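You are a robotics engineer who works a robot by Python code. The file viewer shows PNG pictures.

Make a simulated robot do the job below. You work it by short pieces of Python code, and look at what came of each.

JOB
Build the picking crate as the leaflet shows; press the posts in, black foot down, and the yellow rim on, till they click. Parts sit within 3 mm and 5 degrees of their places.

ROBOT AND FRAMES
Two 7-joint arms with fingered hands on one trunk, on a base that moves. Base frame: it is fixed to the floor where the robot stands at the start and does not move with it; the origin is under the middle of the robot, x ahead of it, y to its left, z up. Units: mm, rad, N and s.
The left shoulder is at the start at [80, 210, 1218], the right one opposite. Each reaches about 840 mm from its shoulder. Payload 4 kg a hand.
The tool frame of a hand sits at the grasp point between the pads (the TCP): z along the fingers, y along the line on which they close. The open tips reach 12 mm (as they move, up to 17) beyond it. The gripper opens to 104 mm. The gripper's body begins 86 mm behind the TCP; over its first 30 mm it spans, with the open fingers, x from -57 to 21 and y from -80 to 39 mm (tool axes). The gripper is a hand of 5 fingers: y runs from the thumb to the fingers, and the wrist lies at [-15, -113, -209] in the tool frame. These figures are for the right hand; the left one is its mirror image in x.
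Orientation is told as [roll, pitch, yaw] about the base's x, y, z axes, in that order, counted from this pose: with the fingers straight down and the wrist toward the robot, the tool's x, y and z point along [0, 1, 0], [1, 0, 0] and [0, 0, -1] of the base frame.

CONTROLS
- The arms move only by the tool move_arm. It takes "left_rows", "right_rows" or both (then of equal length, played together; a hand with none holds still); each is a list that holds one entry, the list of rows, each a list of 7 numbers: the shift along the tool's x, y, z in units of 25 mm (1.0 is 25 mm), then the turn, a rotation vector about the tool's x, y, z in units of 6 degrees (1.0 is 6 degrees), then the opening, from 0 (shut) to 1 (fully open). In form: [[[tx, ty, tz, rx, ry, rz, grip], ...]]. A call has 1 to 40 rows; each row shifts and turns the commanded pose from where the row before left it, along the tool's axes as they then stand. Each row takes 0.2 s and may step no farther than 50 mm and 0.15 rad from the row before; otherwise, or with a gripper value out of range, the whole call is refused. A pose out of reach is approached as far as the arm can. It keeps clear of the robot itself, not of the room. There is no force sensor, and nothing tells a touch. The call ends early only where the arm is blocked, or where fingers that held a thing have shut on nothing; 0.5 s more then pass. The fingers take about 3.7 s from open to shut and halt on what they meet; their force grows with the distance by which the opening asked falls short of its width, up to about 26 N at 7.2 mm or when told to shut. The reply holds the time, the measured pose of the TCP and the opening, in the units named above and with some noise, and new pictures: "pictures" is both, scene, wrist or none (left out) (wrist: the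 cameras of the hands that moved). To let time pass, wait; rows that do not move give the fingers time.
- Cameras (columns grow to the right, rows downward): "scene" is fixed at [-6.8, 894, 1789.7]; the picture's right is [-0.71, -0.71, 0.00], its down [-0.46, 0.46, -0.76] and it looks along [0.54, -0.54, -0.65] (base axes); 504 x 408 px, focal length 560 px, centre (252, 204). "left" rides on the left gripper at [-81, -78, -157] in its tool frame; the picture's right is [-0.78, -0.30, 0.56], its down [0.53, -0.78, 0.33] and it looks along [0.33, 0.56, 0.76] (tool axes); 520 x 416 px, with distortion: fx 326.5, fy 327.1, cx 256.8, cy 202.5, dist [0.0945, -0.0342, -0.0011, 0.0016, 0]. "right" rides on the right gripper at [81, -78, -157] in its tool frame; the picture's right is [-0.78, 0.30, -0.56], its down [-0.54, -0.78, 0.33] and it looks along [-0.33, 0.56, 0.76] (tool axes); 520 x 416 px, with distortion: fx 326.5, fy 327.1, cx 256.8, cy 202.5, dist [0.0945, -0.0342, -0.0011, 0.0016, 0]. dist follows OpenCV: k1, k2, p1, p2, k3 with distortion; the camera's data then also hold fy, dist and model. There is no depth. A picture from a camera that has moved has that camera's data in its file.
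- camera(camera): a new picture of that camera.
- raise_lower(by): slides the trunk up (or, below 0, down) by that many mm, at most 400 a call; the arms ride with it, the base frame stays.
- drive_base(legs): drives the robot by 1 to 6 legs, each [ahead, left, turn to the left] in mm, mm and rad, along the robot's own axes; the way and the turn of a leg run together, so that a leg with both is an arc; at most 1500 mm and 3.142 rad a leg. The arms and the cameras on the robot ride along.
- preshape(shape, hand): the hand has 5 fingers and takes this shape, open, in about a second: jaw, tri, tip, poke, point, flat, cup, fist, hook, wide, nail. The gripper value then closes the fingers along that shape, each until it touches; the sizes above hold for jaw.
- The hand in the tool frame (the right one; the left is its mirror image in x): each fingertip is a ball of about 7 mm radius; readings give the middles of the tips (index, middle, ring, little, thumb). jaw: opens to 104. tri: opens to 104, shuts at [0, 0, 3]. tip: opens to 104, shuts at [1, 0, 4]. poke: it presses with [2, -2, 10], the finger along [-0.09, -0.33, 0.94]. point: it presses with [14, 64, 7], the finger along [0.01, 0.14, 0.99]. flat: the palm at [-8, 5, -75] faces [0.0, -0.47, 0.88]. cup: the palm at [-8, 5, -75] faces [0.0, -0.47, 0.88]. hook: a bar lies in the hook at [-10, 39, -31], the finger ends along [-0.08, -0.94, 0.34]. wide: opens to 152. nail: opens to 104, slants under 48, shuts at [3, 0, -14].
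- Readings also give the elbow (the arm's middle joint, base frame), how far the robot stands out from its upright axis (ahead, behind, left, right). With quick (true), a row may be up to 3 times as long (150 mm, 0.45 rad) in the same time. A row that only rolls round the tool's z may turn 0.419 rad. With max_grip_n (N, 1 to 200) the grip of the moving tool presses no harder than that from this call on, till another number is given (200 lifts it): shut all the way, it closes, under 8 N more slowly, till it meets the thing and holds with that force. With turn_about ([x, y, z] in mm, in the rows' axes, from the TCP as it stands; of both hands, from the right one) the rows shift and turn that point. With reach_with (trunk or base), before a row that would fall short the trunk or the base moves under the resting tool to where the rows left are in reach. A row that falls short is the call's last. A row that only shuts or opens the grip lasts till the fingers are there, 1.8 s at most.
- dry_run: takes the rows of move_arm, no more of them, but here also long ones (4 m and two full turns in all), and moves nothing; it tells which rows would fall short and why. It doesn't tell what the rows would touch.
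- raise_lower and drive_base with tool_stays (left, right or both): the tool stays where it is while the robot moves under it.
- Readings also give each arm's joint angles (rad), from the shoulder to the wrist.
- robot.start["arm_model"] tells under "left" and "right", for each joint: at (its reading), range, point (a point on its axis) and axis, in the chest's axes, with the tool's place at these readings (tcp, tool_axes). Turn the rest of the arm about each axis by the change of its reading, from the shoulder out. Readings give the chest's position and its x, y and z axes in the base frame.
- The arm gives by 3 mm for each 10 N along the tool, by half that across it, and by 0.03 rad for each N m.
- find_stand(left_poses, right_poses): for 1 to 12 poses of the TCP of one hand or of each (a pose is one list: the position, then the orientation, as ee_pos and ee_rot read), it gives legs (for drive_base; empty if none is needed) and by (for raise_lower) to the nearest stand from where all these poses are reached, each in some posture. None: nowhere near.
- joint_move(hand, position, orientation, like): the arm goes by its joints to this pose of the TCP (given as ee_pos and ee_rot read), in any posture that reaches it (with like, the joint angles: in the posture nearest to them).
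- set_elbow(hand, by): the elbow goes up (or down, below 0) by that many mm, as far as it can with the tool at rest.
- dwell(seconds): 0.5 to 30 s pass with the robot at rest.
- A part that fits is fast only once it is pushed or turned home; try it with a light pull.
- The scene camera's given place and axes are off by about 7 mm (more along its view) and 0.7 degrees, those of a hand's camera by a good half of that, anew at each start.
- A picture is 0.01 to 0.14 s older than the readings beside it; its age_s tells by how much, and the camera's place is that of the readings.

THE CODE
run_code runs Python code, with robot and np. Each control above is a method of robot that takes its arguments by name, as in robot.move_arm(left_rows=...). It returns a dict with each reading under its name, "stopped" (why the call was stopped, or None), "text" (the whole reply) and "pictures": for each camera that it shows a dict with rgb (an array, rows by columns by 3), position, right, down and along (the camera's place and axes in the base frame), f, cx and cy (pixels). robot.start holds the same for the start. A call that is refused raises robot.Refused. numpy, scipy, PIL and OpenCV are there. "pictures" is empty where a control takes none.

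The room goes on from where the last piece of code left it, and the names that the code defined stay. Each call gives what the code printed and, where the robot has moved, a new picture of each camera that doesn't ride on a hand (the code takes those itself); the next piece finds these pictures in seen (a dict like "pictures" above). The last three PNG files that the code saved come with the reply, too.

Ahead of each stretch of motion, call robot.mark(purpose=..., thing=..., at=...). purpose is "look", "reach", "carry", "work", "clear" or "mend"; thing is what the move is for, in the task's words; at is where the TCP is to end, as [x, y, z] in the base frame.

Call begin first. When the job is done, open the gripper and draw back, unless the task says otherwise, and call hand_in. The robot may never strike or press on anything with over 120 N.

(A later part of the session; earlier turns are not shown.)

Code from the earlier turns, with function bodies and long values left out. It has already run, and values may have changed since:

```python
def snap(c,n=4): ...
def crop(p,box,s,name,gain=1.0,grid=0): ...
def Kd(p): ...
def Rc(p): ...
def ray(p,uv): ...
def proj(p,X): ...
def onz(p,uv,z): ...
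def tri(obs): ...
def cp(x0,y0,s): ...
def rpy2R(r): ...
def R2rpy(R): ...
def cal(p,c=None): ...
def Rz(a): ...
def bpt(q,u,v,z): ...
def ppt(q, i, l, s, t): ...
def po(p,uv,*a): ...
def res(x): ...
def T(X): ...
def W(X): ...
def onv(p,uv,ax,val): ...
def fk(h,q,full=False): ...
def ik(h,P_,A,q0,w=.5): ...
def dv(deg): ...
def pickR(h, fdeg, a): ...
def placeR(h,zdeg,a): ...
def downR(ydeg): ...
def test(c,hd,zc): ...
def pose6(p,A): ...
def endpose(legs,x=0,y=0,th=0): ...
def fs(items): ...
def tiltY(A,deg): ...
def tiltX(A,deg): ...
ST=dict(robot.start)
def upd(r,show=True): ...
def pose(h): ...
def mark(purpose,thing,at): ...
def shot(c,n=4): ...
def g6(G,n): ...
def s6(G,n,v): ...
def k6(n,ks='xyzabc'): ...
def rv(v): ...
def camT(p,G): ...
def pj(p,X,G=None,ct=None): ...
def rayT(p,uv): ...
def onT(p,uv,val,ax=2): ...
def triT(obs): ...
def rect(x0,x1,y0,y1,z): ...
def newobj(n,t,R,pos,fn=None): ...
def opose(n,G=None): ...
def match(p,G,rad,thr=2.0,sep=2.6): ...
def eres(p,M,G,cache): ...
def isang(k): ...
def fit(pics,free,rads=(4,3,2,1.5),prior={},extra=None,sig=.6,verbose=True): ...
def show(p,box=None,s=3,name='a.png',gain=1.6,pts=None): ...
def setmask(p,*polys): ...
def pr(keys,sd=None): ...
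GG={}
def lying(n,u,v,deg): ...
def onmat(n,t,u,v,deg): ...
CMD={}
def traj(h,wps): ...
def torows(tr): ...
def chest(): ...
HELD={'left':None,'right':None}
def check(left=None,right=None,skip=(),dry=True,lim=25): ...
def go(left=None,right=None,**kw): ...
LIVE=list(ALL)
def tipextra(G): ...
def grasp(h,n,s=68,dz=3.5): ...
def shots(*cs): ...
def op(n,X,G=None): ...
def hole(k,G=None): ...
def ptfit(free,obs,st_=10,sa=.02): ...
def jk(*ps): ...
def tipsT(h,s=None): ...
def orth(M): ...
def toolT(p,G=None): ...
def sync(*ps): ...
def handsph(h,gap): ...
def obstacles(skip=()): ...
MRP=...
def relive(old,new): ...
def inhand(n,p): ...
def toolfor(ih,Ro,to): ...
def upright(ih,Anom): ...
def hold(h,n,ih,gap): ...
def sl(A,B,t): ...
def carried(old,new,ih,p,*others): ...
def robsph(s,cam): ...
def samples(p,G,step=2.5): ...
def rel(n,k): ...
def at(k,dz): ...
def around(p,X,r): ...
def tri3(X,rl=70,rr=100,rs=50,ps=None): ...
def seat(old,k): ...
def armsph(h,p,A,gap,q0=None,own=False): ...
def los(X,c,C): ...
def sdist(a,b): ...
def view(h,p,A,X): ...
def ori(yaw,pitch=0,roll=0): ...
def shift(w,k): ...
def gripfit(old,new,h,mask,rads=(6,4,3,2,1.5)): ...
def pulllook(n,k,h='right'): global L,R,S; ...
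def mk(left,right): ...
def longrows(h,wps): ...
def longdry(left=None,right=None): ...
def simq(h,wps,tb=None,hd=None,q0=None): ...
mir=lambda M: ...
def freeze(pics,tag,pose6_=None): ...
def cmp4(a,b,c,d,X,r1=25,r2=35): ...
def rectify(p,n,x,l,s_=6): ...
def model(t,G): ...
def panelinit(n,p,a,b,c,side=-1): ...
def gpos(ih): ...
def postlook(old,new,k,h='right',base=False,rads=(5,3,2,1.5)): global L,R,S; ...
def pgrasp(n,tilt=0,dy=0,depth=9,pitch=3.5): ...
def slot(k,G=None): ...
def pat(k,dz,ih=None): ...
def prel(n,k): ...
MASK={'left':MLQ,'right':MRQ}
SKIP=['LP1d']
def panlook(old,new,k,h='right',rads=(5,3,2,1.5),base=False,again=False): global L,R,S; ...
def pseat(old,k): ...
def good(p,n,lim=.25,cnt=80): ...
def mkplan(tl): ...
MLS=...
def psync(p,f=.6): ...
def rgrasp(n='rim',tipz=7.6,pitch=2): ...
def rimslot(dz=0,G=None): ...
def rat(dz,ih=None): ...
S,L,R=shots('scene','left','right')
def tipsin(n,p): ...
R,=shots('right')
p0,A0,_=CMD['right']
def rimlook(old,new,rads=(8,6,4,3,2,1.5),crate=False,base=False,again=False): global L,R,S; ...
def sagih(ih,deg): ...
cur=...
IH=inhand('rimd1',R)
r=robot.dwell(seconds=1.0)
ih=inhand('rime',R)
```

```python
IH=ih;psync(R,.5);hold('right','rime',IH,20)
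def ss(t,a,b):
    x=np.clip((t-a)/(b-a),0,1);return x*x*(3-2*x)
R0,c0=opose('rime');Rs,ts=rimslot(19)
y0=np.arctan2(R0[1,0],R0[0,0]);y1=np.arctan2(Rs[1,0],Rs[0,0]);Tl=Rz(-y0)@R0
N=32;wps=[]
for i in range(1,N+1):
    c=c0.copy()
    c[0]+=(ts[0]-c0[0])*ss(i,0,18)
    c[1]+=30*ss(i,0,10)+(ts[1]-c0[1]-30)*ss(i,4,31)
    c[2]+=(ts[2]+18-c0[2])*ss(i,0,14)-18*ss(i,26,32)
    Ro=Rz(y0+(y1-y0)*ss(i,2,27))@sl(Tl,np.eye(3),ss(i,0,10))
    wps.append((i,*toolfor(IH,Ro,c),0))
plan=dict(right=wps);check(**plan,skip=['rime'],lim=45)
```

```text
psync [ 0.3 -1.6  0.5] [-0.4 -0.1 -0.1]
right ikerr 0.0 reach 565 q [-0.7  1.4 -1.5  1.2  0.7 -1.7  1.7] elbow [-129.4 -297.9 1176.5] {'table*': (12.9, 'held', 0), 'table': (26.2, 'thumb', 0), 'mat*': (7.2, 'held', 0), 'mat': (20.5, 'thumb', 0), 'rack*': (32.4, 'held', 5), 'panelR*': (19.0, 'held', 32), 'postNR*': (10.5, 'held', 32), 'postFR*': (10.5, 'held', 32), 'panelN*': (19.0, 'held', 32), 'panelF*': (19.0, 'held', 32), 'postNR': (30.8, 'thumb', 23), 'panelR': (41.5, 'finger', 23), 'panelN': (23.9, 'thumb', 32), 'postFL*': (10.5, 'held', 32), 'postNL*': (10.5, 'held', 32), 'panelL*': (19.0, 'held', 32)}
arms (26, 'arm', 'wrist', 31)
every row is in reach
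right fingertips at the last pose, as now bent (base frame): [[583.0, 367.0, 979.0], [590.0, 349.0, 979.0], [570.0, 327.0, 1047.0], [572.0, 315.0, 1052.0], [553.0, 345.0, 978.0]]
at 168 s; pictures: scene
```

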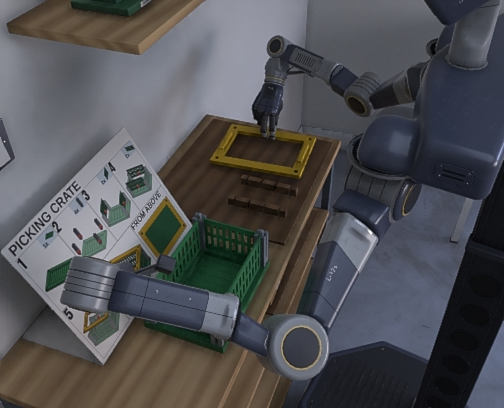

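```python
mark('carry','yellow rim',rat(0)[0]);r=go(**plan)
X=rimlook('rime','rimf',rads=(7,5,3,2),crate=True);ih=inhand('rimf',R)
show(R,(0,0,520,416),2,'a.png');show(L,(0,0,520,416),2,'b.png')
```

```text
t 174.6 stopped None chest z 1217.5
["right joints allow a turn about the tool's z of: [0.349, -2.967]"]
right at [-81.   -0.9 981.2] err [-1.   1.3  0.6] [ 0.4 -0.3  0. ] gap 19.3 q [-0.82, 1.14, -1.04, 1.21, 0.18, -1.89, 1.47] elbow [-168.7 -294.4 1084.7]
  tips [[9.0, 16.2, 4.2], [-7.7, 15.9, 3.1], [-24.6, -4.3, -66.2], [-37.0, -4.8, -71.2], [1.9, -18.6, 4.1]]
right 157 [('base', 170, 0.35), ('postFL', 2, 0.41), ('postNL', 72, 0.13), ('postNR', 27, 0.13), ('rimf', 345, 0.15)]
left 156 [('base', 135, 0.25), ('postFL', 96, 0.1), ('postNL', 52, 0.1), ('postFR', 41, 0.13), ('rimf', 280, 0.12)]
scene 155 [('base', 21, 0.37), ('postNR', 2, 0.37), ('postFR', 6, 0.15), ('rimf', 97, 0.2)]
rimf.x -5.79±0.08, rimf.y -3.27±0.06, rimf.z 981.75±0.16, rimf.a -1.20±0.06, rimf.b -0.11±0.06, rimf.c -2.97±0.03, j157.x -0.57±0.17, j157.y -2.62±0.20, j157.z 0.48±0.20, j157.a -0.07±0.05, j157.b 0.11±0.04, j157.c 0.13±0.03, j156.x -0.36±0.24, j156.y 0.59±0.21, j156.z -1.02±0.23, j156.a -0.07±0.04, j156.b 0.00±0.05, j156.c 0.02±0.03
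tips in rimf [[-58.2, 7.8, -1.9], [-58.3, -8.9, -0.9], [-92.8, 0.1, -4.8]]
holes FL NL FR NR [[5.17, -5.36, 19.93], [5.36, 2.05, 18.52], [-6.22, -5.06, 22.72], [-6.03, 2.35, 21.32]]
inhand origin [ 0.3 74.2  7.1] at70 [  0.3  80.1 -62.6] axes [[-16.0, 996.0, 84.0], [1000.0, 16.0, 1.0], [-0.0, 84.0, -996.0]]
at 175 s; pictures: scene, a.png, b.png
```

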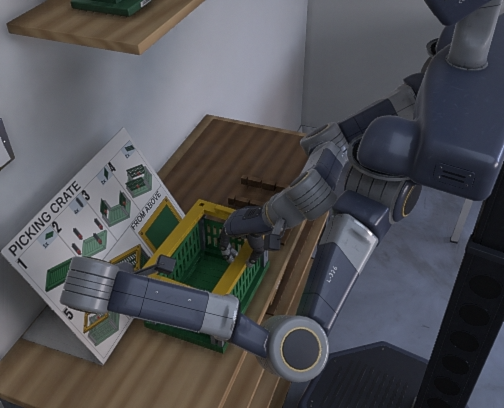

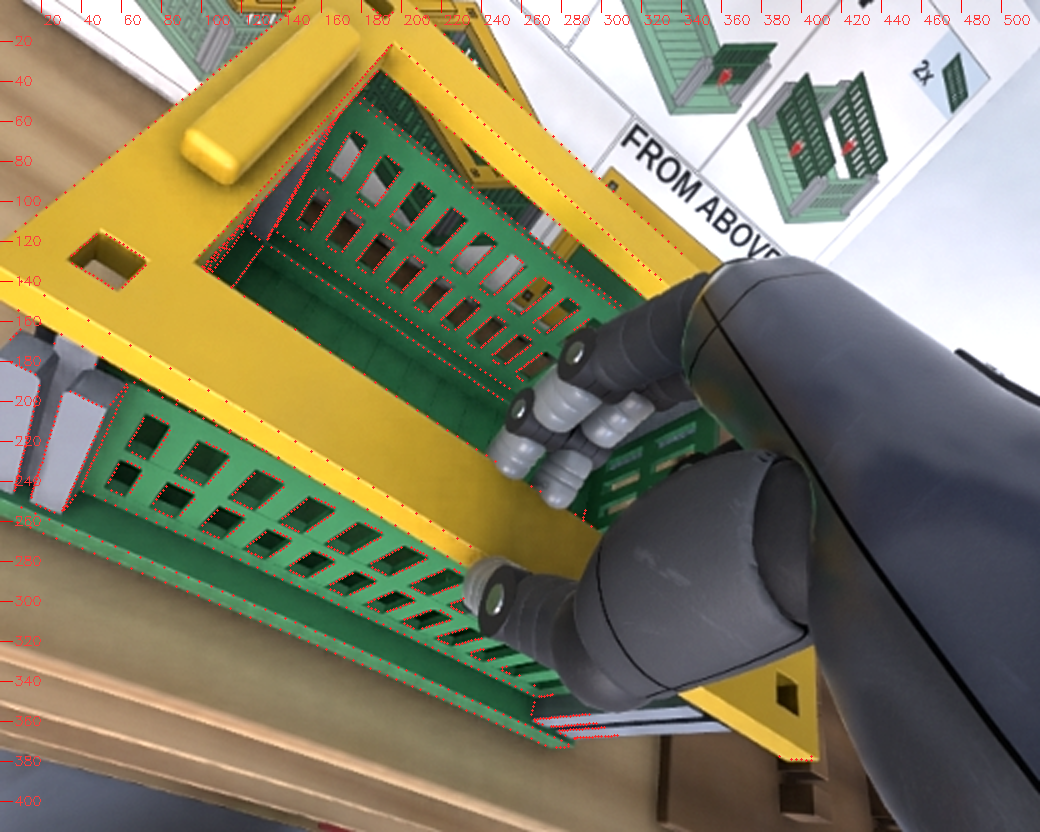

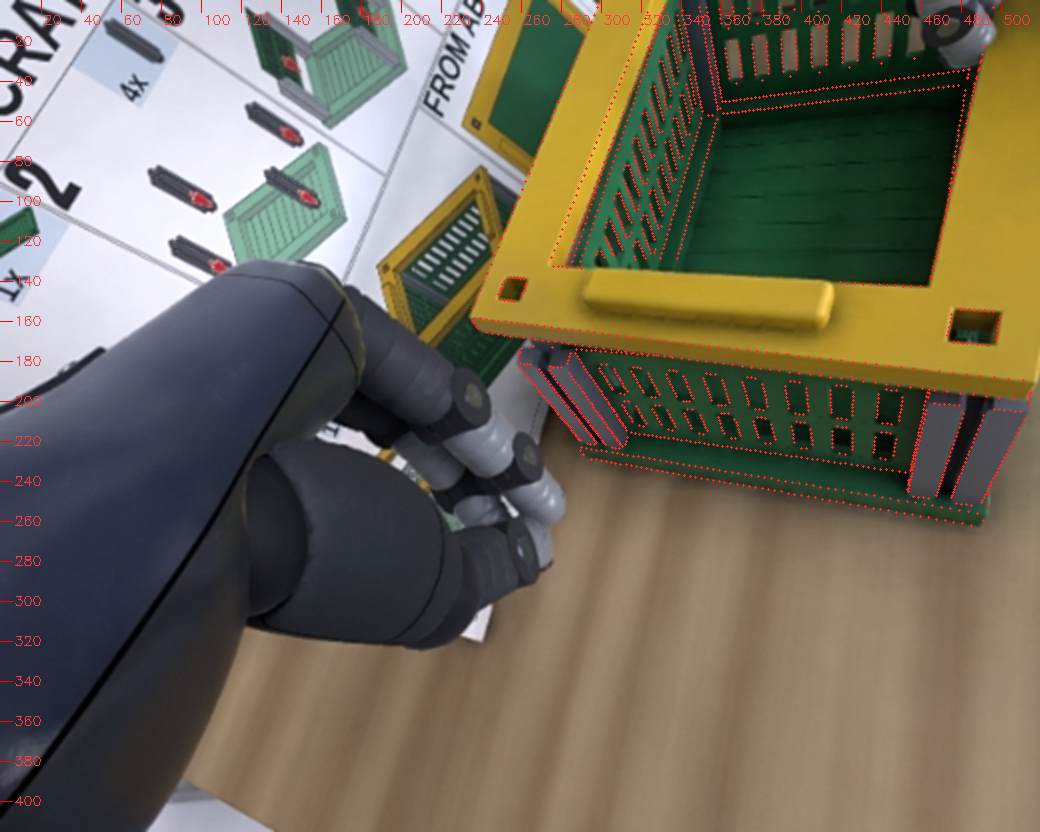

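```python
IH=ih;cur='rimf'
for i in range(2):
    r=robot.dwell(seconds=.5);upd(r)
    n='rimg%d'%i;X=rimlook(cur,n,rads=(9,7,5,3,2),crate=True);IH=inhand(n,R);cur=n;print(ST['right_fingertips'])
```

```text
t 175.1 stopped None
left T [  26.1  206.  1009. ] gap 0.0 q [1.42, 1.18, -0.92, 1.16, 1.6, -1.83, -1.0] elbow [-266.   232.9 1094.5]
right T [-80.4  -2.4 980.3] gap 19.3 q [-0.82, 1.14, -1.04, 1.21, 0.18, -1.89, 1.46] elbow [-166.7 -291.5 1085.3]
right 160 [('base', 171, 0.39), ('postFL', 2, 0.09), ('postNL', 76, 0.18), ('postNR', 29, 0.23), ('rimg0', 343, 0.21)]
left 159 [('base', 126, 0.25), ('postFL', 92, 0.1), ('postNL', 53, 0.13), ('postFR', 40, 0.11), ('rimg0', 263, 0.12)]
scene 158 [('base', 21, 0.35), ('postNR', 2, 0.96), ('postFR', 6, 0.19), ('rimg0', 95, 0.24)]
rimg0.x -5.41±0.08, rimg0.y -3.36±0.07, rimg0.z 981.43±0.16, rimg0.a 0.38±0.06, rimg0.b 0.08±0.06, rimg0.c 0.10±0.03, j160.x -0.02±0.17, j160.y -0.67±0.20, j160.z 1.08±0.21, j160.a 0.27±0.05, j160.b 0.02±0.04, j160.c 0.06±0.03, j159.x -0.17±0.24, j159.y 0.88±0.21, j159.z -1.67±0.24, j159.a -0.13±0.04, j159.b 0.05±0.05, j159.c 0.04±0.03
tips in rimg0 [[-58.0, 7.9, -2.3], [-58.1, -8.8, -1.2], [-92.5, 0.3, -5.2]]
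holes FL NL FR NR [[5.57, -5.52, 19.2], [5.76, 1.96, 18.16], [-5.91, -5.21, 22.45], [-5.72, 2.27, 21.41]]
inhand origin [ 0.1 74.   6.8] at70 [  0.   80.  -62.9] axes [[-16.0, 996.0, 85.0], [1000.0, 16.0, -1.0], [-2.0, 85.0, -996.0]]
[[9.0, 16.2, 4.2], [-7.7, 15.9, 3.1], [-24.6, -4.3, -66.2], [-37.0, -4.8, -71.2], [1.9, -18.6, 4.1]]
t 175.6 stopped None
left T [  26.1  206.  1009. ] gap 0.0 q [1.42, 1.18, -0.92, 1.16, 1.6, -1.83, -1.0] elbow [-266.   232.9 1094.5]
right T [-80.5  -2.4 980.4] gap 19.4 q [-0.82, 1.14, -1.04, 1.21, 0.18, -1.89, 1.46] elbow [-166.7 -291.5 1085.3]
right 163 [('base', 172, 0.39), ('postFL', 2, 0.37), ('postNL', 71, 0.13), ('postNR', 30, 0.13), ('rimg1', 348, 0.14)]
left 162 [('base', 144, 0.26), ('postFL', 95, 0.1), ('postNL', 52, 0.11), ('postFR', 41, 0.14), ('rimg1', 296, 0.11)]
scene 161 [('base', 21, 0.38), ('postNR', 2, 0.37), ('postFR', 6, 0.24), ('rimg1', 95, 0.23)]
rimg1.x -5.59±0.08, rimg1.y -3.97±0.06, rimg1.z 980.84±0.16, rimg1.a -0.16±0.06, rimg1.b 0.12±0.06, rimg1.c 0.84±0.03, j163.x -0.28±0.17, j163.y -1.24±0.20, j163.z 0.51±0.20, j163.a 0.05±0.05, j163.b 0.06±0.04, j163.c 0.10±0.03, j162.x -0.16±0.23, j162.y 0.73±0.21, j162.z -1.06±0.23, j162.a -0.07±0.04, j162.b 0.06±0.05, j162.c 0.01±0.03
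tips in rimg1 [[-58.2, 8.2, -2.0], [-57.3, -9.6, -0.8], [-93.2, 0.2, -2.6]]
holes FL NL FR NR [[3.82, -5.14, 17.42], [3.92, 0.25, 16.65], [-4.48, -4.93, 22.78], [-4.38, 0.47, 22.01]]
inhand origin [ 0.6 74.3  7.2] at70 [  0.7  80.3 -62.6] axes [[-3.0, 996.0, 86.0], [1000.0, 3.0, 2.0], [2.0, 86.0, -996.0]]
[[9.0, 16.2, 4.2], [-8.8, 17.1, 3.1], [-24.6, -4.3, -66.2], [-37.0, -4.8, -71.2], [1.1, -18.8, 1.8]]
at 176 s; pictures: scene
```

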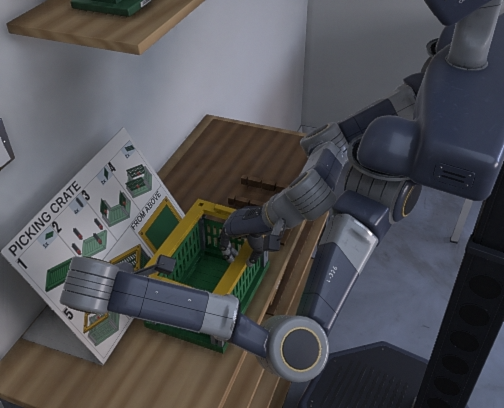

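```python
def yawin(ih): return np.degrees(np.arctan2(ih[0][0,0],ih[0][1,0]))
cnt=0
def quick():
    global cur,IH,cnt,R
    R,=shots('right');cnt+=1;n='rimq%d'%cnt;carried(cur,n,IH,R);R['skip']=list(SKIP)+['base','postFL','postFR','postNL','postNR'];setmask(R,MRP)
    fit([R],k6(n),rads=(9,7,5,3,2,1.5),verbose=False);cur=n
    t,A=toolT(R);Ro,to=opose(n);IH=(A.T@Ro,A.T@(to-t));print('yaw',round(yawin(IH),2),IH[1],(IH[0][2]*1000).round())
quick()
for i in range(4):
    r=robot.dwell(seconds=.5);ST.update({k:v for k,v in r.items() if k!='pictures'});print(r['time_s'],r['right_finger_gap'],r['right_fingertips'][4]);quick()
```

```text
yaw -0.17 [ 0.7 74.4  7.3] [  85.    3. -996.]
176.1 19.4 [1.1, -18.8, 1.8]
yaw -0.2 [ 0.7 74.4  7.3] [  85.    4. -996.]
176.7 19.4 [1.1, -18.8, 1.8]
yaw -0.19 [ 0.7 74.4  7.3] [  85.    3. -996.]
177.2 19.4 [1.1, -18.8, 1.8]
yaw -0.19 [ 0.7 74.4  7.3] [  85.    3. -996.]
177.7 19.4 [1.1, -18.8, 1.8]
yaw -0.19 [ 0.7 74.4  7.3] [  85.    3. -996.]
at 178 s; pictures: scene
```

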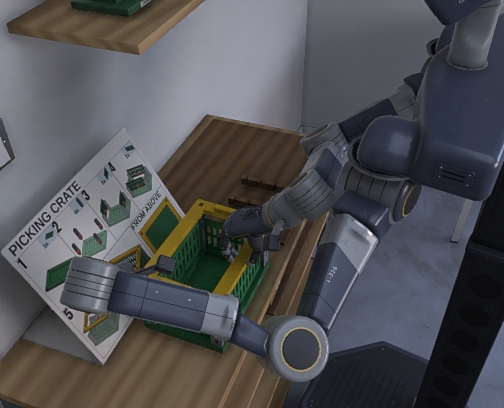

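```python
X=rimlook(cur,'rimh',rads=(4,3,2),crate=True);IH=inhand('rimh',R);psync(R,.7)
r=go(right=[(3,*rat(14),0),(5,*rat(11),0)])
X=rimlook('rimh','rimi',rads=(7,5,3,2),crate=True,base=True);ih=inhand('rimi',R);print(yawin(ih))
show(R,(0,0,520,416),2,'a.png');show(L,(200,60,520,280),3,'b.png')
```

```text
right 171 [('base', 172, 0.38), ('postFL', 2, 0.33), ('postNL', 76, 0.14), ('postNR', 29, 0.13), ('rimh', 350, 0.15)]
left 170 [('base', 141, 0.27), ('postFL', 95, 0.1), ('postNL', 52, 0.1), ('postFR', 41, 0.13), ('rimh', 294, 0.1)]
scene 169 [('base', 21, 0.38), ('postNR', 2, 0.98), ('postFR', 6, 0.16), ('rimh', 93, 0.22)]
rimh.x -5.57±0.08, rimh.y -3.97±0.06, rimh.z 980.96±0.16, rimh.a 0.13±0.06, rimh.b 0.09±0.06, rimh.c 0.13±0.03, j171.x -0.32±0.17, j171.y -1.26±0.20, j171.z 0.62±0.20, j171.a 0.05±0.05, j171.b 0.05±0.04, j171.c 0.10±0.03, j170.x -0.19±0.23, j170.y 0.58±0.21, j170.z -1.09±0.23, j170.a -0.07±0.04, j170.b 0.04±0.05, j170.c 0.02±0.03
tips in rimh [[-58.2, 8.2, -2.0], [-57.3, -9.6, -0.8], [-93.2, 0.2, -2.6]]
holes FL NL FR NR [[3.84, -5.15, 17.55], [3.93, 0.25, 16.76], [-4.47, -4.93, 22.92], [-4.37, 0.46, 22.12]]
inhand origin [ 0.6 74.3  7.2] at70 [  0.7  80.3 -62.6] axes [[-3.0, 996.0, 86.0], [1000.0, 3.0, 2.0], [2.0, 86.0, -996.0]]
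psync [-0.2 -0.1  0.7] [-0.1 -0.2  0.3]
t 179.1 stopped None chest z 1217.5
["right joints allow a turn about the tool's z of: [1.222, -2.967]"]
right at [-80.3  -1.3 972.9] err [-0.4  1.7 -0. ] [-0.2 -0.1 -0.4] gap 19.4 q [-0.8, 1.11, -1.04, 1.24, 0.18, -1.86, 1.46] elbow [-165.  -298.8 1075.2]
  tips [[9.0, 16.2, 4.2], [-8.8, 17.1, 3.1], [-24.6, -4.3, -66.2], [-37.0, -4.8, -71.2], [1.1, -18.8, 1.8]]
right 174 [('base', 177, 0.38), ('postFL', 4, 0.21), ('postNL', 82, 0.14), ('postNR', 27, 0.11), ('rimi', 335, 0.15)]
left 173 [('base', 173, 0.3), ('postFL', 92, 0.09), ('postNL', 53, 0.11), ('postFR', 40, 0.14), ('rimi', 297, 0.09)]
scene 172 [('base', 21, 0.44), ('postNR', 3, 0.29), ('postFR', 5, 0.08), ('rimi', 94, 0.17)]
rimi.x -4.92±0.19, rimi.y -1.76±0.35, rimi.z 973.11±0.17, rimi.a -0.01±0.06, rimi.b -0.06±0.06, rimi.c 0.02±0.06, j174.x 0.48±0.24, j174.y -1.00±0.40, j174.z 0.68±0.21, j174.a 0.02±0.05, j174.b -0.07±0.04, j174.c 0.05±0.06, j173.x 0.42±0.33, j173.y 1.05±0.38, j173.z -1.10±0.22, j173.a -0.06±0.04, j173.b 0.06±0.05, j173.c -0.06±0.06, base.x -5.06±0.18, base.y -1.45±0.35, base.c 0.12±0.06
tips in rimi [[-58.0, 8.3, -2.1], [-57.2, -9.5, -1.0], [-93.1, 0.3, -2.8]]
holes FL NL FR NR [[0.75, -0.71, 11.94], [0.75, 0.04, 11.59], [-0.4, -0.7, 12.37], [-0.4, 0.04, 12.02]]
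inhand origin [ 0.5 74.2  7. ] at70 [  0.7  80.2 -62.7] axes [[-3.0, 996.0, 86.0], [1000.0, 3.0, 3.0], [2.0, 86.0, -996.0]]
-0.19121345370464982
at 179 s; pictures: scene, a.png, b.png
```

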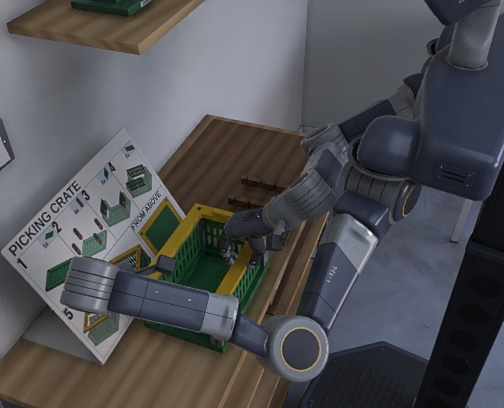

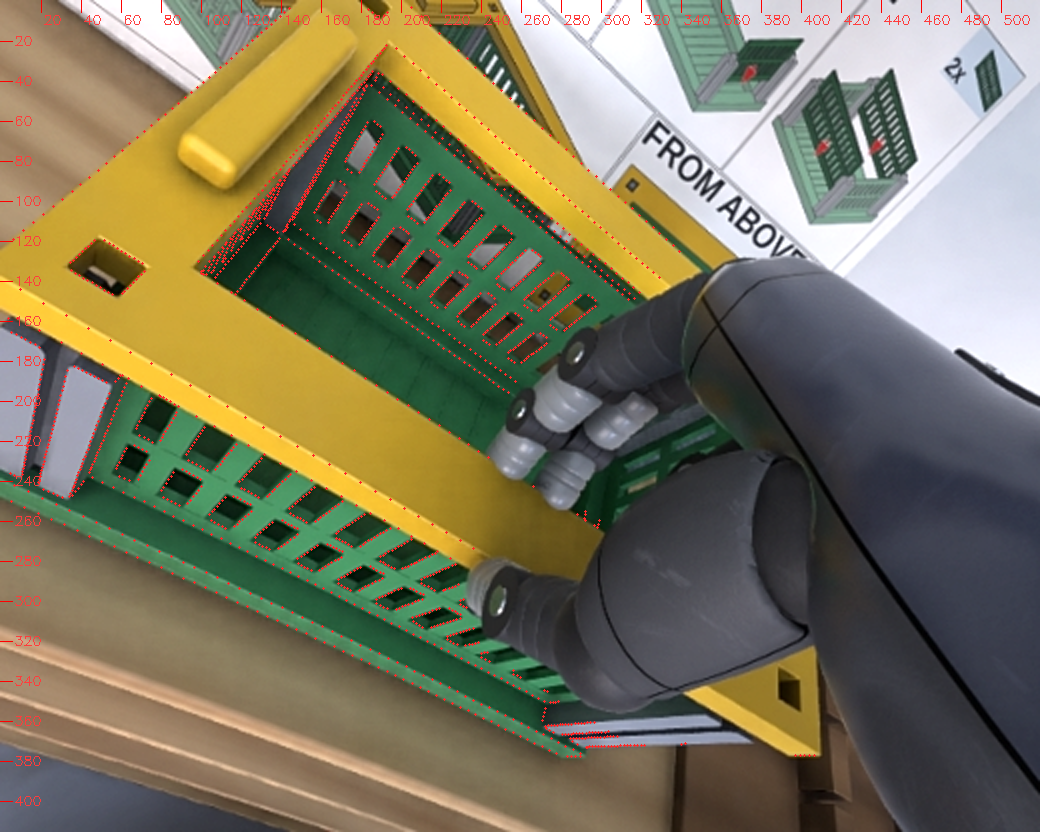

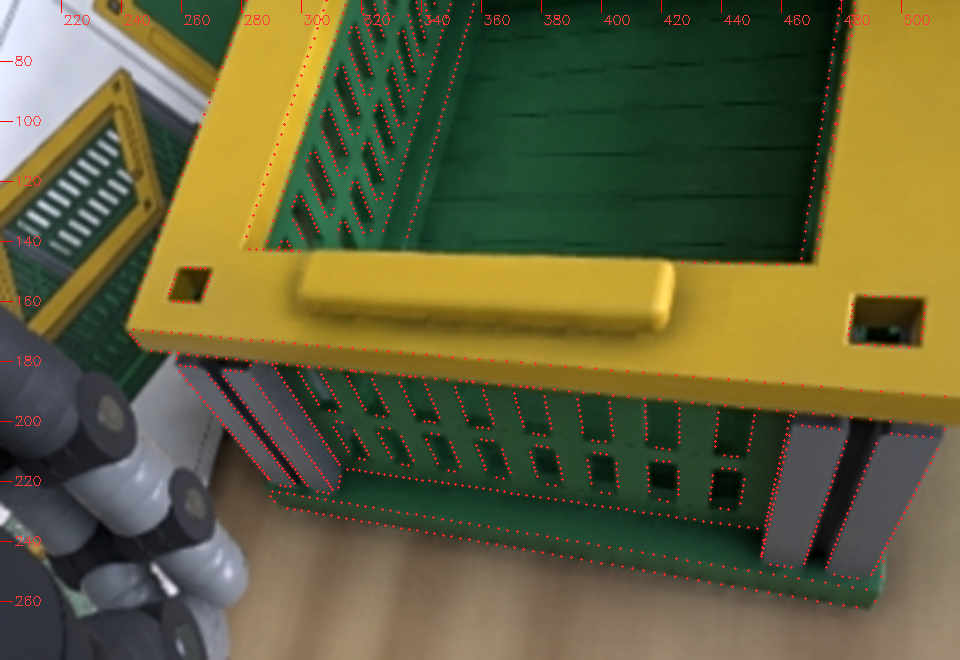

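```python
IH=ih;psync(R,.8)
r=go(right=[(1,*rat(9.5),0),(4,*rat(0),0)])
X=rimlook('rimi','rimj',rads=(9,7,5,3,2),crate=True,base=True);ih=inhand('rimj',R);print(yawin(ih))
show(R,(0,0,520,416),2,'a.png');show(L,(200,60,520,280),3,'b.png')
```

```text
psync [0.5 0.7 0.6] [-0.1 -0.1 -0.4]
t 180.4 stopped None chest z 1217.6
["right joints allow a turn about the tool's z of: [1.222, -2.967]"]
right at [-79.8  -1.  962. ] err [-0.2  1.4  0.2] [ 0.3  0.1 -0. ] gap 19.2 q [-0.79, 1.09, -1.05, 1.24, 0.16, -1.83, 1.46] elbow [-170.4 -304.9 1070.8]
  tips [[9.0, 16.2, 4.2], [-9.6, 17.6, 4.3], [-24.6, -4.3, -66.2], [-37.0, -4.8, -71.2], [0.8, -18.8, 1.7]]
right 177 [('base', 180, 0.37), ('postFL', 4, 0.06), ('postNL', 71, 0.14), ('postNR', 31, 0.09), ('rimj', 335, 0.15)]
left 176 [('base', 165, 0.3), ('postFL', 80, 0.11), ('postNL', 46, 0.12), ('postNR', 3, 0.28), ('postFR', 39, 0.13), ('rimj', 308, 0.13)]
scene 175 [('base', 17, 0.52), ('postNR', 2, 0.57), ('postFR', 3, 0.26), ('rimj', 89, 0.14)]
rimj.x -4.58±0.20, rimj.y -1.44±0.33, rimj.z 962.18±0.19, rimj.a -0.27±0.07, rimj.b -0.31±0.07, rimj.c 0.21±0.06, j177.x 0.28±0.26, j177.y -0.44±0.39, j177.z 0.27±0.27, j177.a 0.05±0.05, j177.b -0.04±0.05, j177.c 0.05±0.06, j176.x 0.65±0.35, j176.y 0.69±0.37, j176.z -1.49±0.28, j176.a -0.07±0.05, j176.b 0.07±0.05, j176.c -0.02±0.06, base.x -4.79±0.21, base.y -1.82±0.34, base.c 0.16±0.06
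tips in rimj [[-58.0, 8.6, -2.2], [-56.5, -10.0, -2.4], [-93.0, 0.4, -2.7]]
holes FL NL FR NR [[-0.2, 0.67, 1.29], [-0.19, 0.09, 0.81], [0.69, 0.67, 1.29], [0.69, 0.09, 0.81]]
inhand origin [ 0.4 74.1  6.6] at70 [  0.9  79.8 -63.2] axes [[-1.0, 997.0, 81.0], [1000.0, -0.0, 8.0], [8.0, 81.0, -997.0]]
-0.031996448929599366
at 180 s; pictures: scene, a.png, b.png
```

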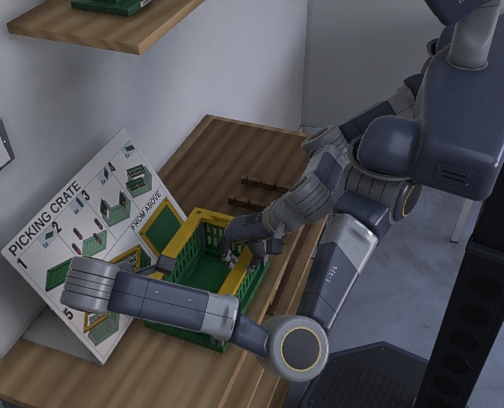

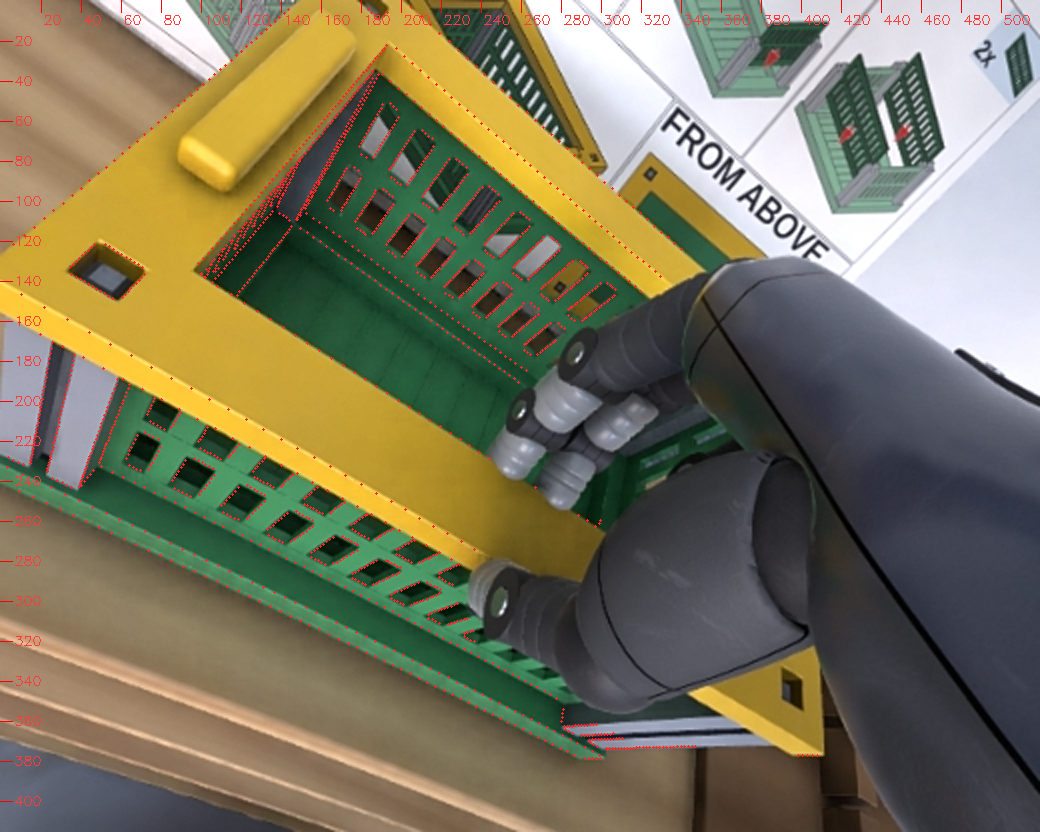

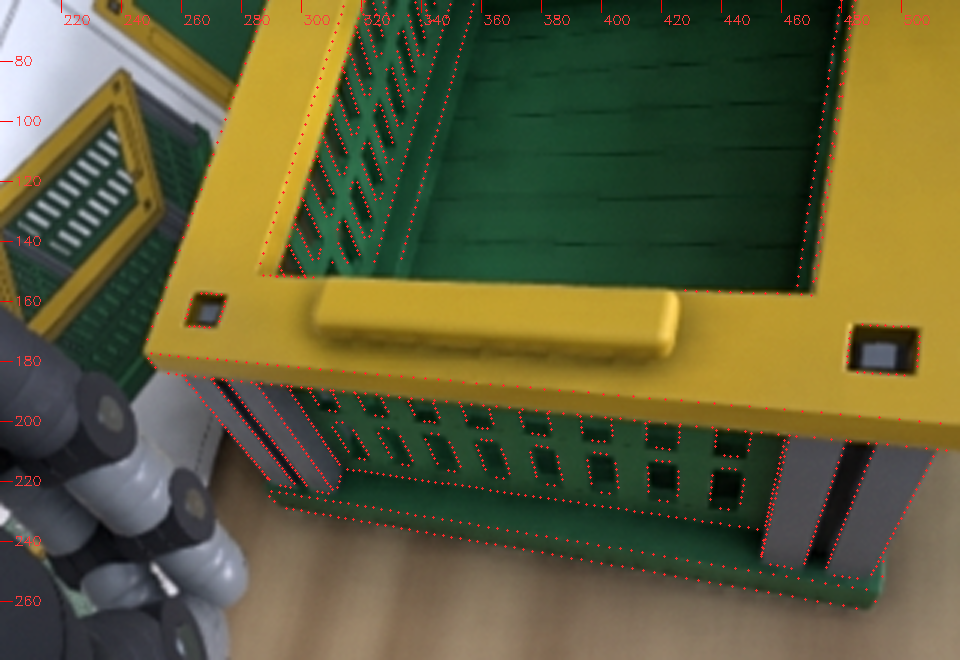

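```python
IH=ih;psync(R,.6);psync(L,.6);HELD['right']=None
def corner(k):
    Rs,ts=rimslot();a=1 if k[0]=='F' else -1;b=1 if k[1]=='L' else -1
    return ts+Rs@[a*GG['hu'],b*GG['hv'],0]
def hA_(yaw,pitch=8,tilt=0): return Rz(np.radians(yaw))@rv([0,-np.radians(pitch),0])@tiltY(downR(0),tilt)
def pressat(k,A,dz): return corner(k)+[0,0,7+dz]-A@[0,1.5,3.8],A
p0,A0,_=CMD['right'];l0,B0,_=CMD['left']
AL=hA_(-60);AR=hA_(50)
right=[(1,p0,A0,.42),(3,p0+[0,0,28],A0,.42),(11,*pressat('NR',AR,24),0),(13,*pressat('NR',AR,8),0)]
left=[(3,l0,B0,0),(11,*pressat('FL',AL,24),0),(13,*pressat('FL',AL,8),0)]
plan=dict(left=left,right=right);check(**plan,skip=['rimj'])
r2=right+[(15,*pressat('NR',AR,-12),0),(17,*pressat('NR',AR,26),0),(22,*pressat('FR',AR,26),0),(24,*pressat('FR',AR,-12),0)]
l2=left+[(15,*pressat('FL',AL,-12),0),(17,*pressat('FL',AL,26),0),(22,*pressat('NL',AL,26),0),(24,*pressat('NL',AL,-12),0)]
check(left=l2,right=r2,skip=['rimj'])
```

```text
psync [0.6 0.1 0.7] [0.3 0.1 0.1]
psync [ 0.5 -0.  -0.4] [-0.   0.1 -0. ]
left ikerr 0.0 reach 484 q [ 1.4  1.1 -1.2  1.4  1.8 -1.5 -1.1] elbow [-276.6  232.6 1084.3] {'postFL': (10.5, 'thumb', 13), 'panelL': (20.2, 'thumb', 13), 'panelF': (21.6, 'finger', 13)}
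right ikerr 0.0 reach 467 q [ 0.   1.  -1.3  1.9  0.6 -1.3  0.7] elbow [-143.3 -513.6 1055.7] {'panelN': (3.6, 'thumb', 0), 'postNR': (10.4, 'thumb', 13), 'panelR': (21.6, 'finger', 13)}
arms (35, 'arm', 'wrist', 0)
every row is in reach
left fingertips at the last pose, as now bent (base frame): [[660.0, 507.0, 976.0], [671.0, 522.0, 977.0], [666.0, 545.0, 1040.0], [672.0, 556.0, 1046.0], [658.0, 520.0, 976.0]]
right fingertips at the last pose, as now bent (base frame): [[611.0, 262.0, 977.0], [628.0, 258.0, 977.0], [634.0, 224.0, 1044.0], [645.0, 219.0, 1049.0], [609.0, 226.0, 974.0]]
left ikerr 0.0 reach 484 q [ 1.9  0.7 -1.   1.8  1.5 -1.9 -1.1] elbow [-375.6  156.8  987.9] {'postFL': (-4.3, 'thumb', 15), 'panelL': (1.6, 'finger', 24), 'panelF': (1.6, 'finger', 15), 'postNL': (-4.3, 'thumb', 24), 'panelN': (1.6, 'finger', 24)}
right ikerr 0.0 reach 467 q [ 0.   1.1 -1.2  1.4  0.9 -1.   0.3] elbow [-127.1 -503.5 1078.7] {'panelN': (1.6, 'finger', 15), 'postNR': (-4.9, 'thumb', 15), 'panelR': (1.1, 'thumb', 24), 'postFR': (-4.9, 'thumb', 24), 'panelF': (1.6, 'finger', 24)}
arms (35, 'arm', 'wrist', 0)
every row is in reach
left fingertips at the last pose, as now bent (base frame): [[522.0, 450.0, 956.0], [533.0, 464.0, 956.0], [528.0, 487.0, 1019.0], [534.0, 498.0, 1025.0], [520.0, 462.0, 956.0]]
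right fingertips at the last pose, as now bent (base frame): [[749.0, 320.0, 957.0], [766.0, 316.0, 957.0], [772.0, 282.0, 1024.0], [783.0, 277.0, 1029.0], [747.0, 284.0, 954.0]]
at 180 s; pictures: scene
```

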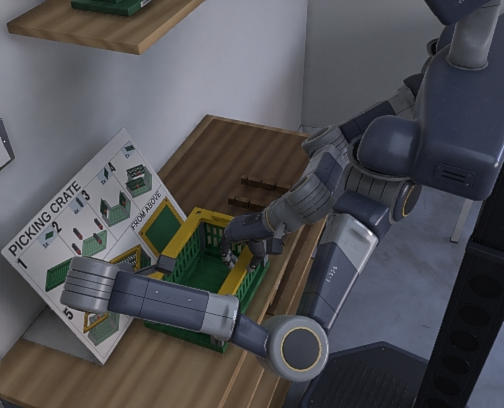

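```python
mark('clear','yellow rim',p0+[0,0,28]);go(right=right[:2],max_grip_n=12)
mark('reach','yellow rim',pressat('NR',AR,0)[0]);r=go(left=shift(left[1:],3),right=shift(right[2:],3))
MRS=[(520-x,y) for x,y in MLS];MASK['right']=MRS
def seatlook(new,base=True,rads=(5,3,2)):
    global S,L,R,cur
    S,L,R=shots('scene','left','right');R_,t_=opose(cur);newobj(new,'rim',R_,t_);relive(cur,new);cur=new
    for q in(S,L,R):q['skip']=list(SKIP);q['objs']=list(LIVE)
    setmask(L,MASK['left']);setmask(R,MASK['right'])
    fit([R],jk(R),rads=rads,verbose=False);fit([L],jk(L),rads=rads,verbose=False)
    fr=k6(new)+jk(R,L)+(k6('base','xyc') if base else []);sd=fit([R,L,S],fr,rads=(3,2,1.5));pr(fr,sd)
    Rs,ts=rimslot();Hs=np.array([[a*GG['hu'],b*GG['hv'],-GG['rd']] for a,b in((1,1),(-1,1),(1,-1),(-1,-1))])
    X=(op(new,Hs)-ts)@Rs-Hs;print('holes FL NL FR NR',X.round(2).tolist());tipsin(new,L);tipsin(new,R);return X
cur='rimj';seatlook('rimk')
show(R,(0,0,520,416),2,'a.png');show(L,(0,0,520,416),2,'b.png')
```

```text
t 182.2 stopped None chest z 1219.2
["right joints allow a turn about the tool's z of: [0.349, -2.967]"]
right at [-79.5  -2.8 988.9] err [-0.3 -0.5 -1.3] [0.2 0.  0.2] gap 44.7 q [-0.79, 1.14, -1.04, 1.26, 0.2, -1.87, 1.44] elbow [-157.9 -298.7 1084.6]
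  tips [[8.8, 29.2, 3.1], [-9.0, 28.6, 4.4], [-24.0, -7.5, -55.5], [-37.0, -8.1, -62.0], [0.2, -30.5, 2.8]]
t 184.7 stopped None chest z 1219.6
["left joints allow a turn about the tool's z of: [2.094, -2.269]", "right joints allow a turn about the tool's z of: [2.269, -3.491]"]
left at [ 69.5 117.7 979.1] err [ 0.7  2.6 -0.6] [ 0.3 -0.  -0. ] gap 0.0 q [1.37, 1.0, -0.94, 1.37, 1.55, -1.63, -1.08] elbow [-261.4  203.8 1043.5]
  tips [[-9.8, 2.9, 4.2], [9.6, 2.6, 3.6], [25.2, -5.7, -61.3], [37.0, -6.8, -67.3], [0.2, -6.0, 2.4]]
right at [ -81.6 -117.1  978. ] err [-0.9  1.4 -1.7] [-0.2  0.1  0. ] gap 0.1 q [0.0, 0.88, -1.24, 1.92, 0.52, -1.39, 0.56] elbow [-165.2 -498.  1025.2]
  tips [[9.4, 2.1, 3.6], [-8.6, 3.2, 3.8], [-25.4, -6.6, -56.6], [-36.0, -7.2, -62.3], [0.4, -6.0, 3.3]]
right 180 [('base', 170, 0.26), ('postFL', 68, 0.13), ('postNL', 109, 0.12), ('postNR', 72, 0.1), ('rimk', 341, 0.22)]
left 179 [('base', 144, 0.25), ('postFL', 33, 0.24), ('postFR', 66, 0.08), ('rimk', 265, 0.16)]
scene 178 [('base', 67, 0.14), ('postFL', 5, 0.05), ('postNR', 2, 0.13), ('postFR', 4, 0.21), ('rimk', 109, 0.11)]
rimk.x -4.31±0.19, rimk.y -1.44±0.20, rimk.z 962.16±0.15, rimk.a -0.01±0.06, rimk.b 0.11±0.07, rimk.c -0.16±0.07, j180.x 0.32±0.28, j180.y -0.33±0.31, j180.z -0.46±0.33, j180.a 0.00±0.05, j180.b 0.03±0.06, j180.c -0.02±0.06, j179.x -0.26±0.35, j179.y 0.46±0.29, j179.z 0.21±0.28, j179.a -0.05±0.06, j179.b -0.07±0.06, j179.c -0.01±0.06, base.x -4.50±0.20, base.y -1.70±0.18, base.c 0.10±0.06
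holes FL NL FR NR [[-0.02, 0.41, 1.1], [-0.02, 0.11, 0.9], [0.44, 0.41, 1.15], [0.44, 0.11, 0.95]]
tips in rimk [[66.7, 109.2, 13.9], [83.3, 119.2, 14.5], [70.9, 122.0, 14.5]]
tips in rimk [[-82.2, -107.8, 12.5], [-67.7, -118.5, 12.4], [-80.5, -119.7, 11.7]]
at 185 s; pictures: scene, a.png, b.png
```

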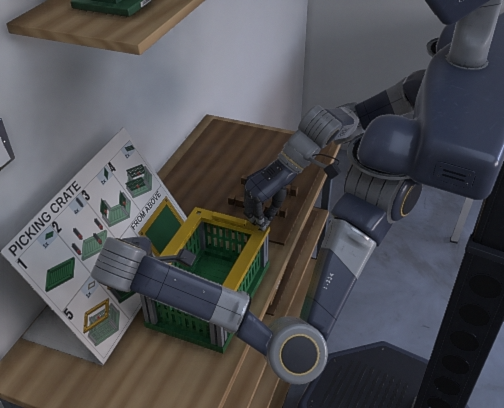

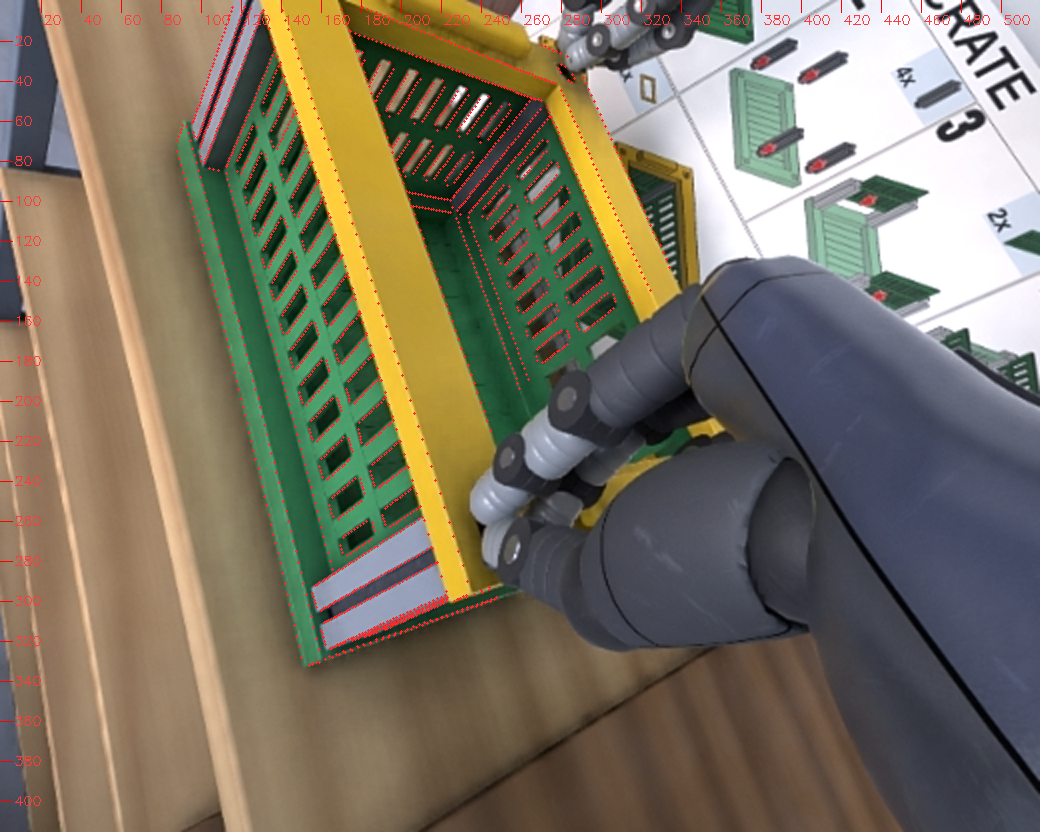

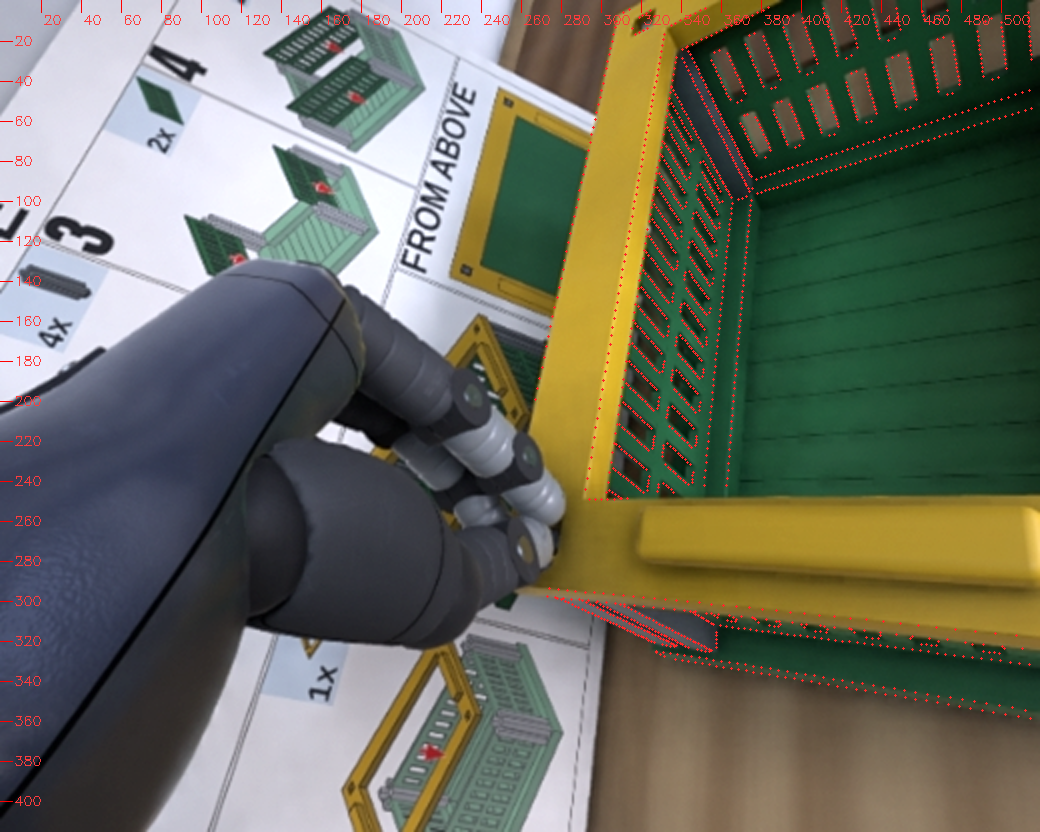

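```python
psync(L,.8);psync(R,.8)
mark('work','yellow rim',pressat('NR',AR,1)[0])
r=go(left=[(1,*pressat('FL',AL,3),0),(4,*pressat('FL',AL,-11),0)],right=[(1,*pressat('NR',AR,3),0),(4,*pressat('NR',AR,-11),0)])
seatlook('riml')
show(R,(0,0,520,416),2,'a.png');show(L,(0,0,520,416),2,'b.png')
```

```text
psync [-0.1  0.8  0.2] [ 0.1 -0.1 -0.1]
psync [ 0.1  1.  -1.9] [-0.1  0.1 -0. ]
t 186.0 stopped None chest z 1219.2
["left joints allow a turn about the tool's z of: [2.094, -2.269]", "right joints allow a turn about the tool's z of: [1.047, -3.491]"]
left at [ 66.4 117.8 972.6] err [-2.9  2.7 11.9] [ 0.6 -0.8  0.2] gap 0.0 q [1.37, 0.97, -0.94, 1.36, 1.53, -1.62, -1.1] elbow [-262.6  200.9 1040.7]
  tips [[-9.3, 2.3, 3.8], [9.9, 2.8, 3.4], [24.7, -5.3, -65.4], [37.4, -6.3, -69.3], [0.9, -2.6, 1.3]]
right at [ -84.  -121.   971.9] err [-3.5 -2.7 11.2] [ 0.5 -0.5  0.2] gap 0.1 q [0.03, 0.85, -1.26, 1.92, 0.5, -1.35, 0.55] elbow [-170.6 -500.2 1016.4]
  tips [[8.9, 1.6, 4.3], [-8.6, 3.2, 3.8], [-24.4, -5.1, -64.1], [-37.4, -5.1, -69.1], [0.3, -2.8, 0.7]]
right 183 [('base', 167, 0.26), ('postFL', 68, 0.12), ('postNL', 110, 0.11), ('postNR', 78, 0.08), ('riml', 319, 0.21)]
left 182 [('base', 147, 0.25), ('postFL', 38, 0.2), ('postFR', 68, 0.08), ('riml', 245, 0.15)]
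scene 181 [('base', 62, 0.08), ('postFL', 4, 0.15), ('postNR', 4, 0.18), ('postFR', 3, 0.07), ('riml', 112, 0.13)]
riml.x -4.67±0.19, riml.y -1.59±0.20, riml.z 961.11±0.15, riml.a -0.03±0.06, riml.b -0.04±0.07, riml.c -0.02±0.07, j183.x 1.27±0.28, j183.y -0.17±0.31, j183.z 0.34±0.33, j183.a 0.08±0.05, j183.b -0.04±0.06, j183.c -0.06±0.06, j182.x -0.55±0.35, j182.y -0.01±0.29, j182.z 0.72±0.28, j182.a -0.18±0.06, j182.b -0.07±0.06, j182.c -0.01±0.06, base.x -4.67±0.20, base.y -1.63±0.18, base.c 0.12±0.06
holes FL NL FR NR [[-0.14, 0.14, 0.05], [-0.14, -0.07, -0.24], [0.18, 0.14, 0.2], [0.18, -0.07, -0.09]]
tips in riml [[65.0, 111.3, 8.2], [81.8, 120.5, 9.0], [71.2, 120.9, 10.1]]
tips in riml [[-85.1, -111.2, 7.7], [-70.7, -121.3, 8.4], [-81.6, -120.5, 10.6]]
at 186 s; pictures: scene, a.png, b.png
```

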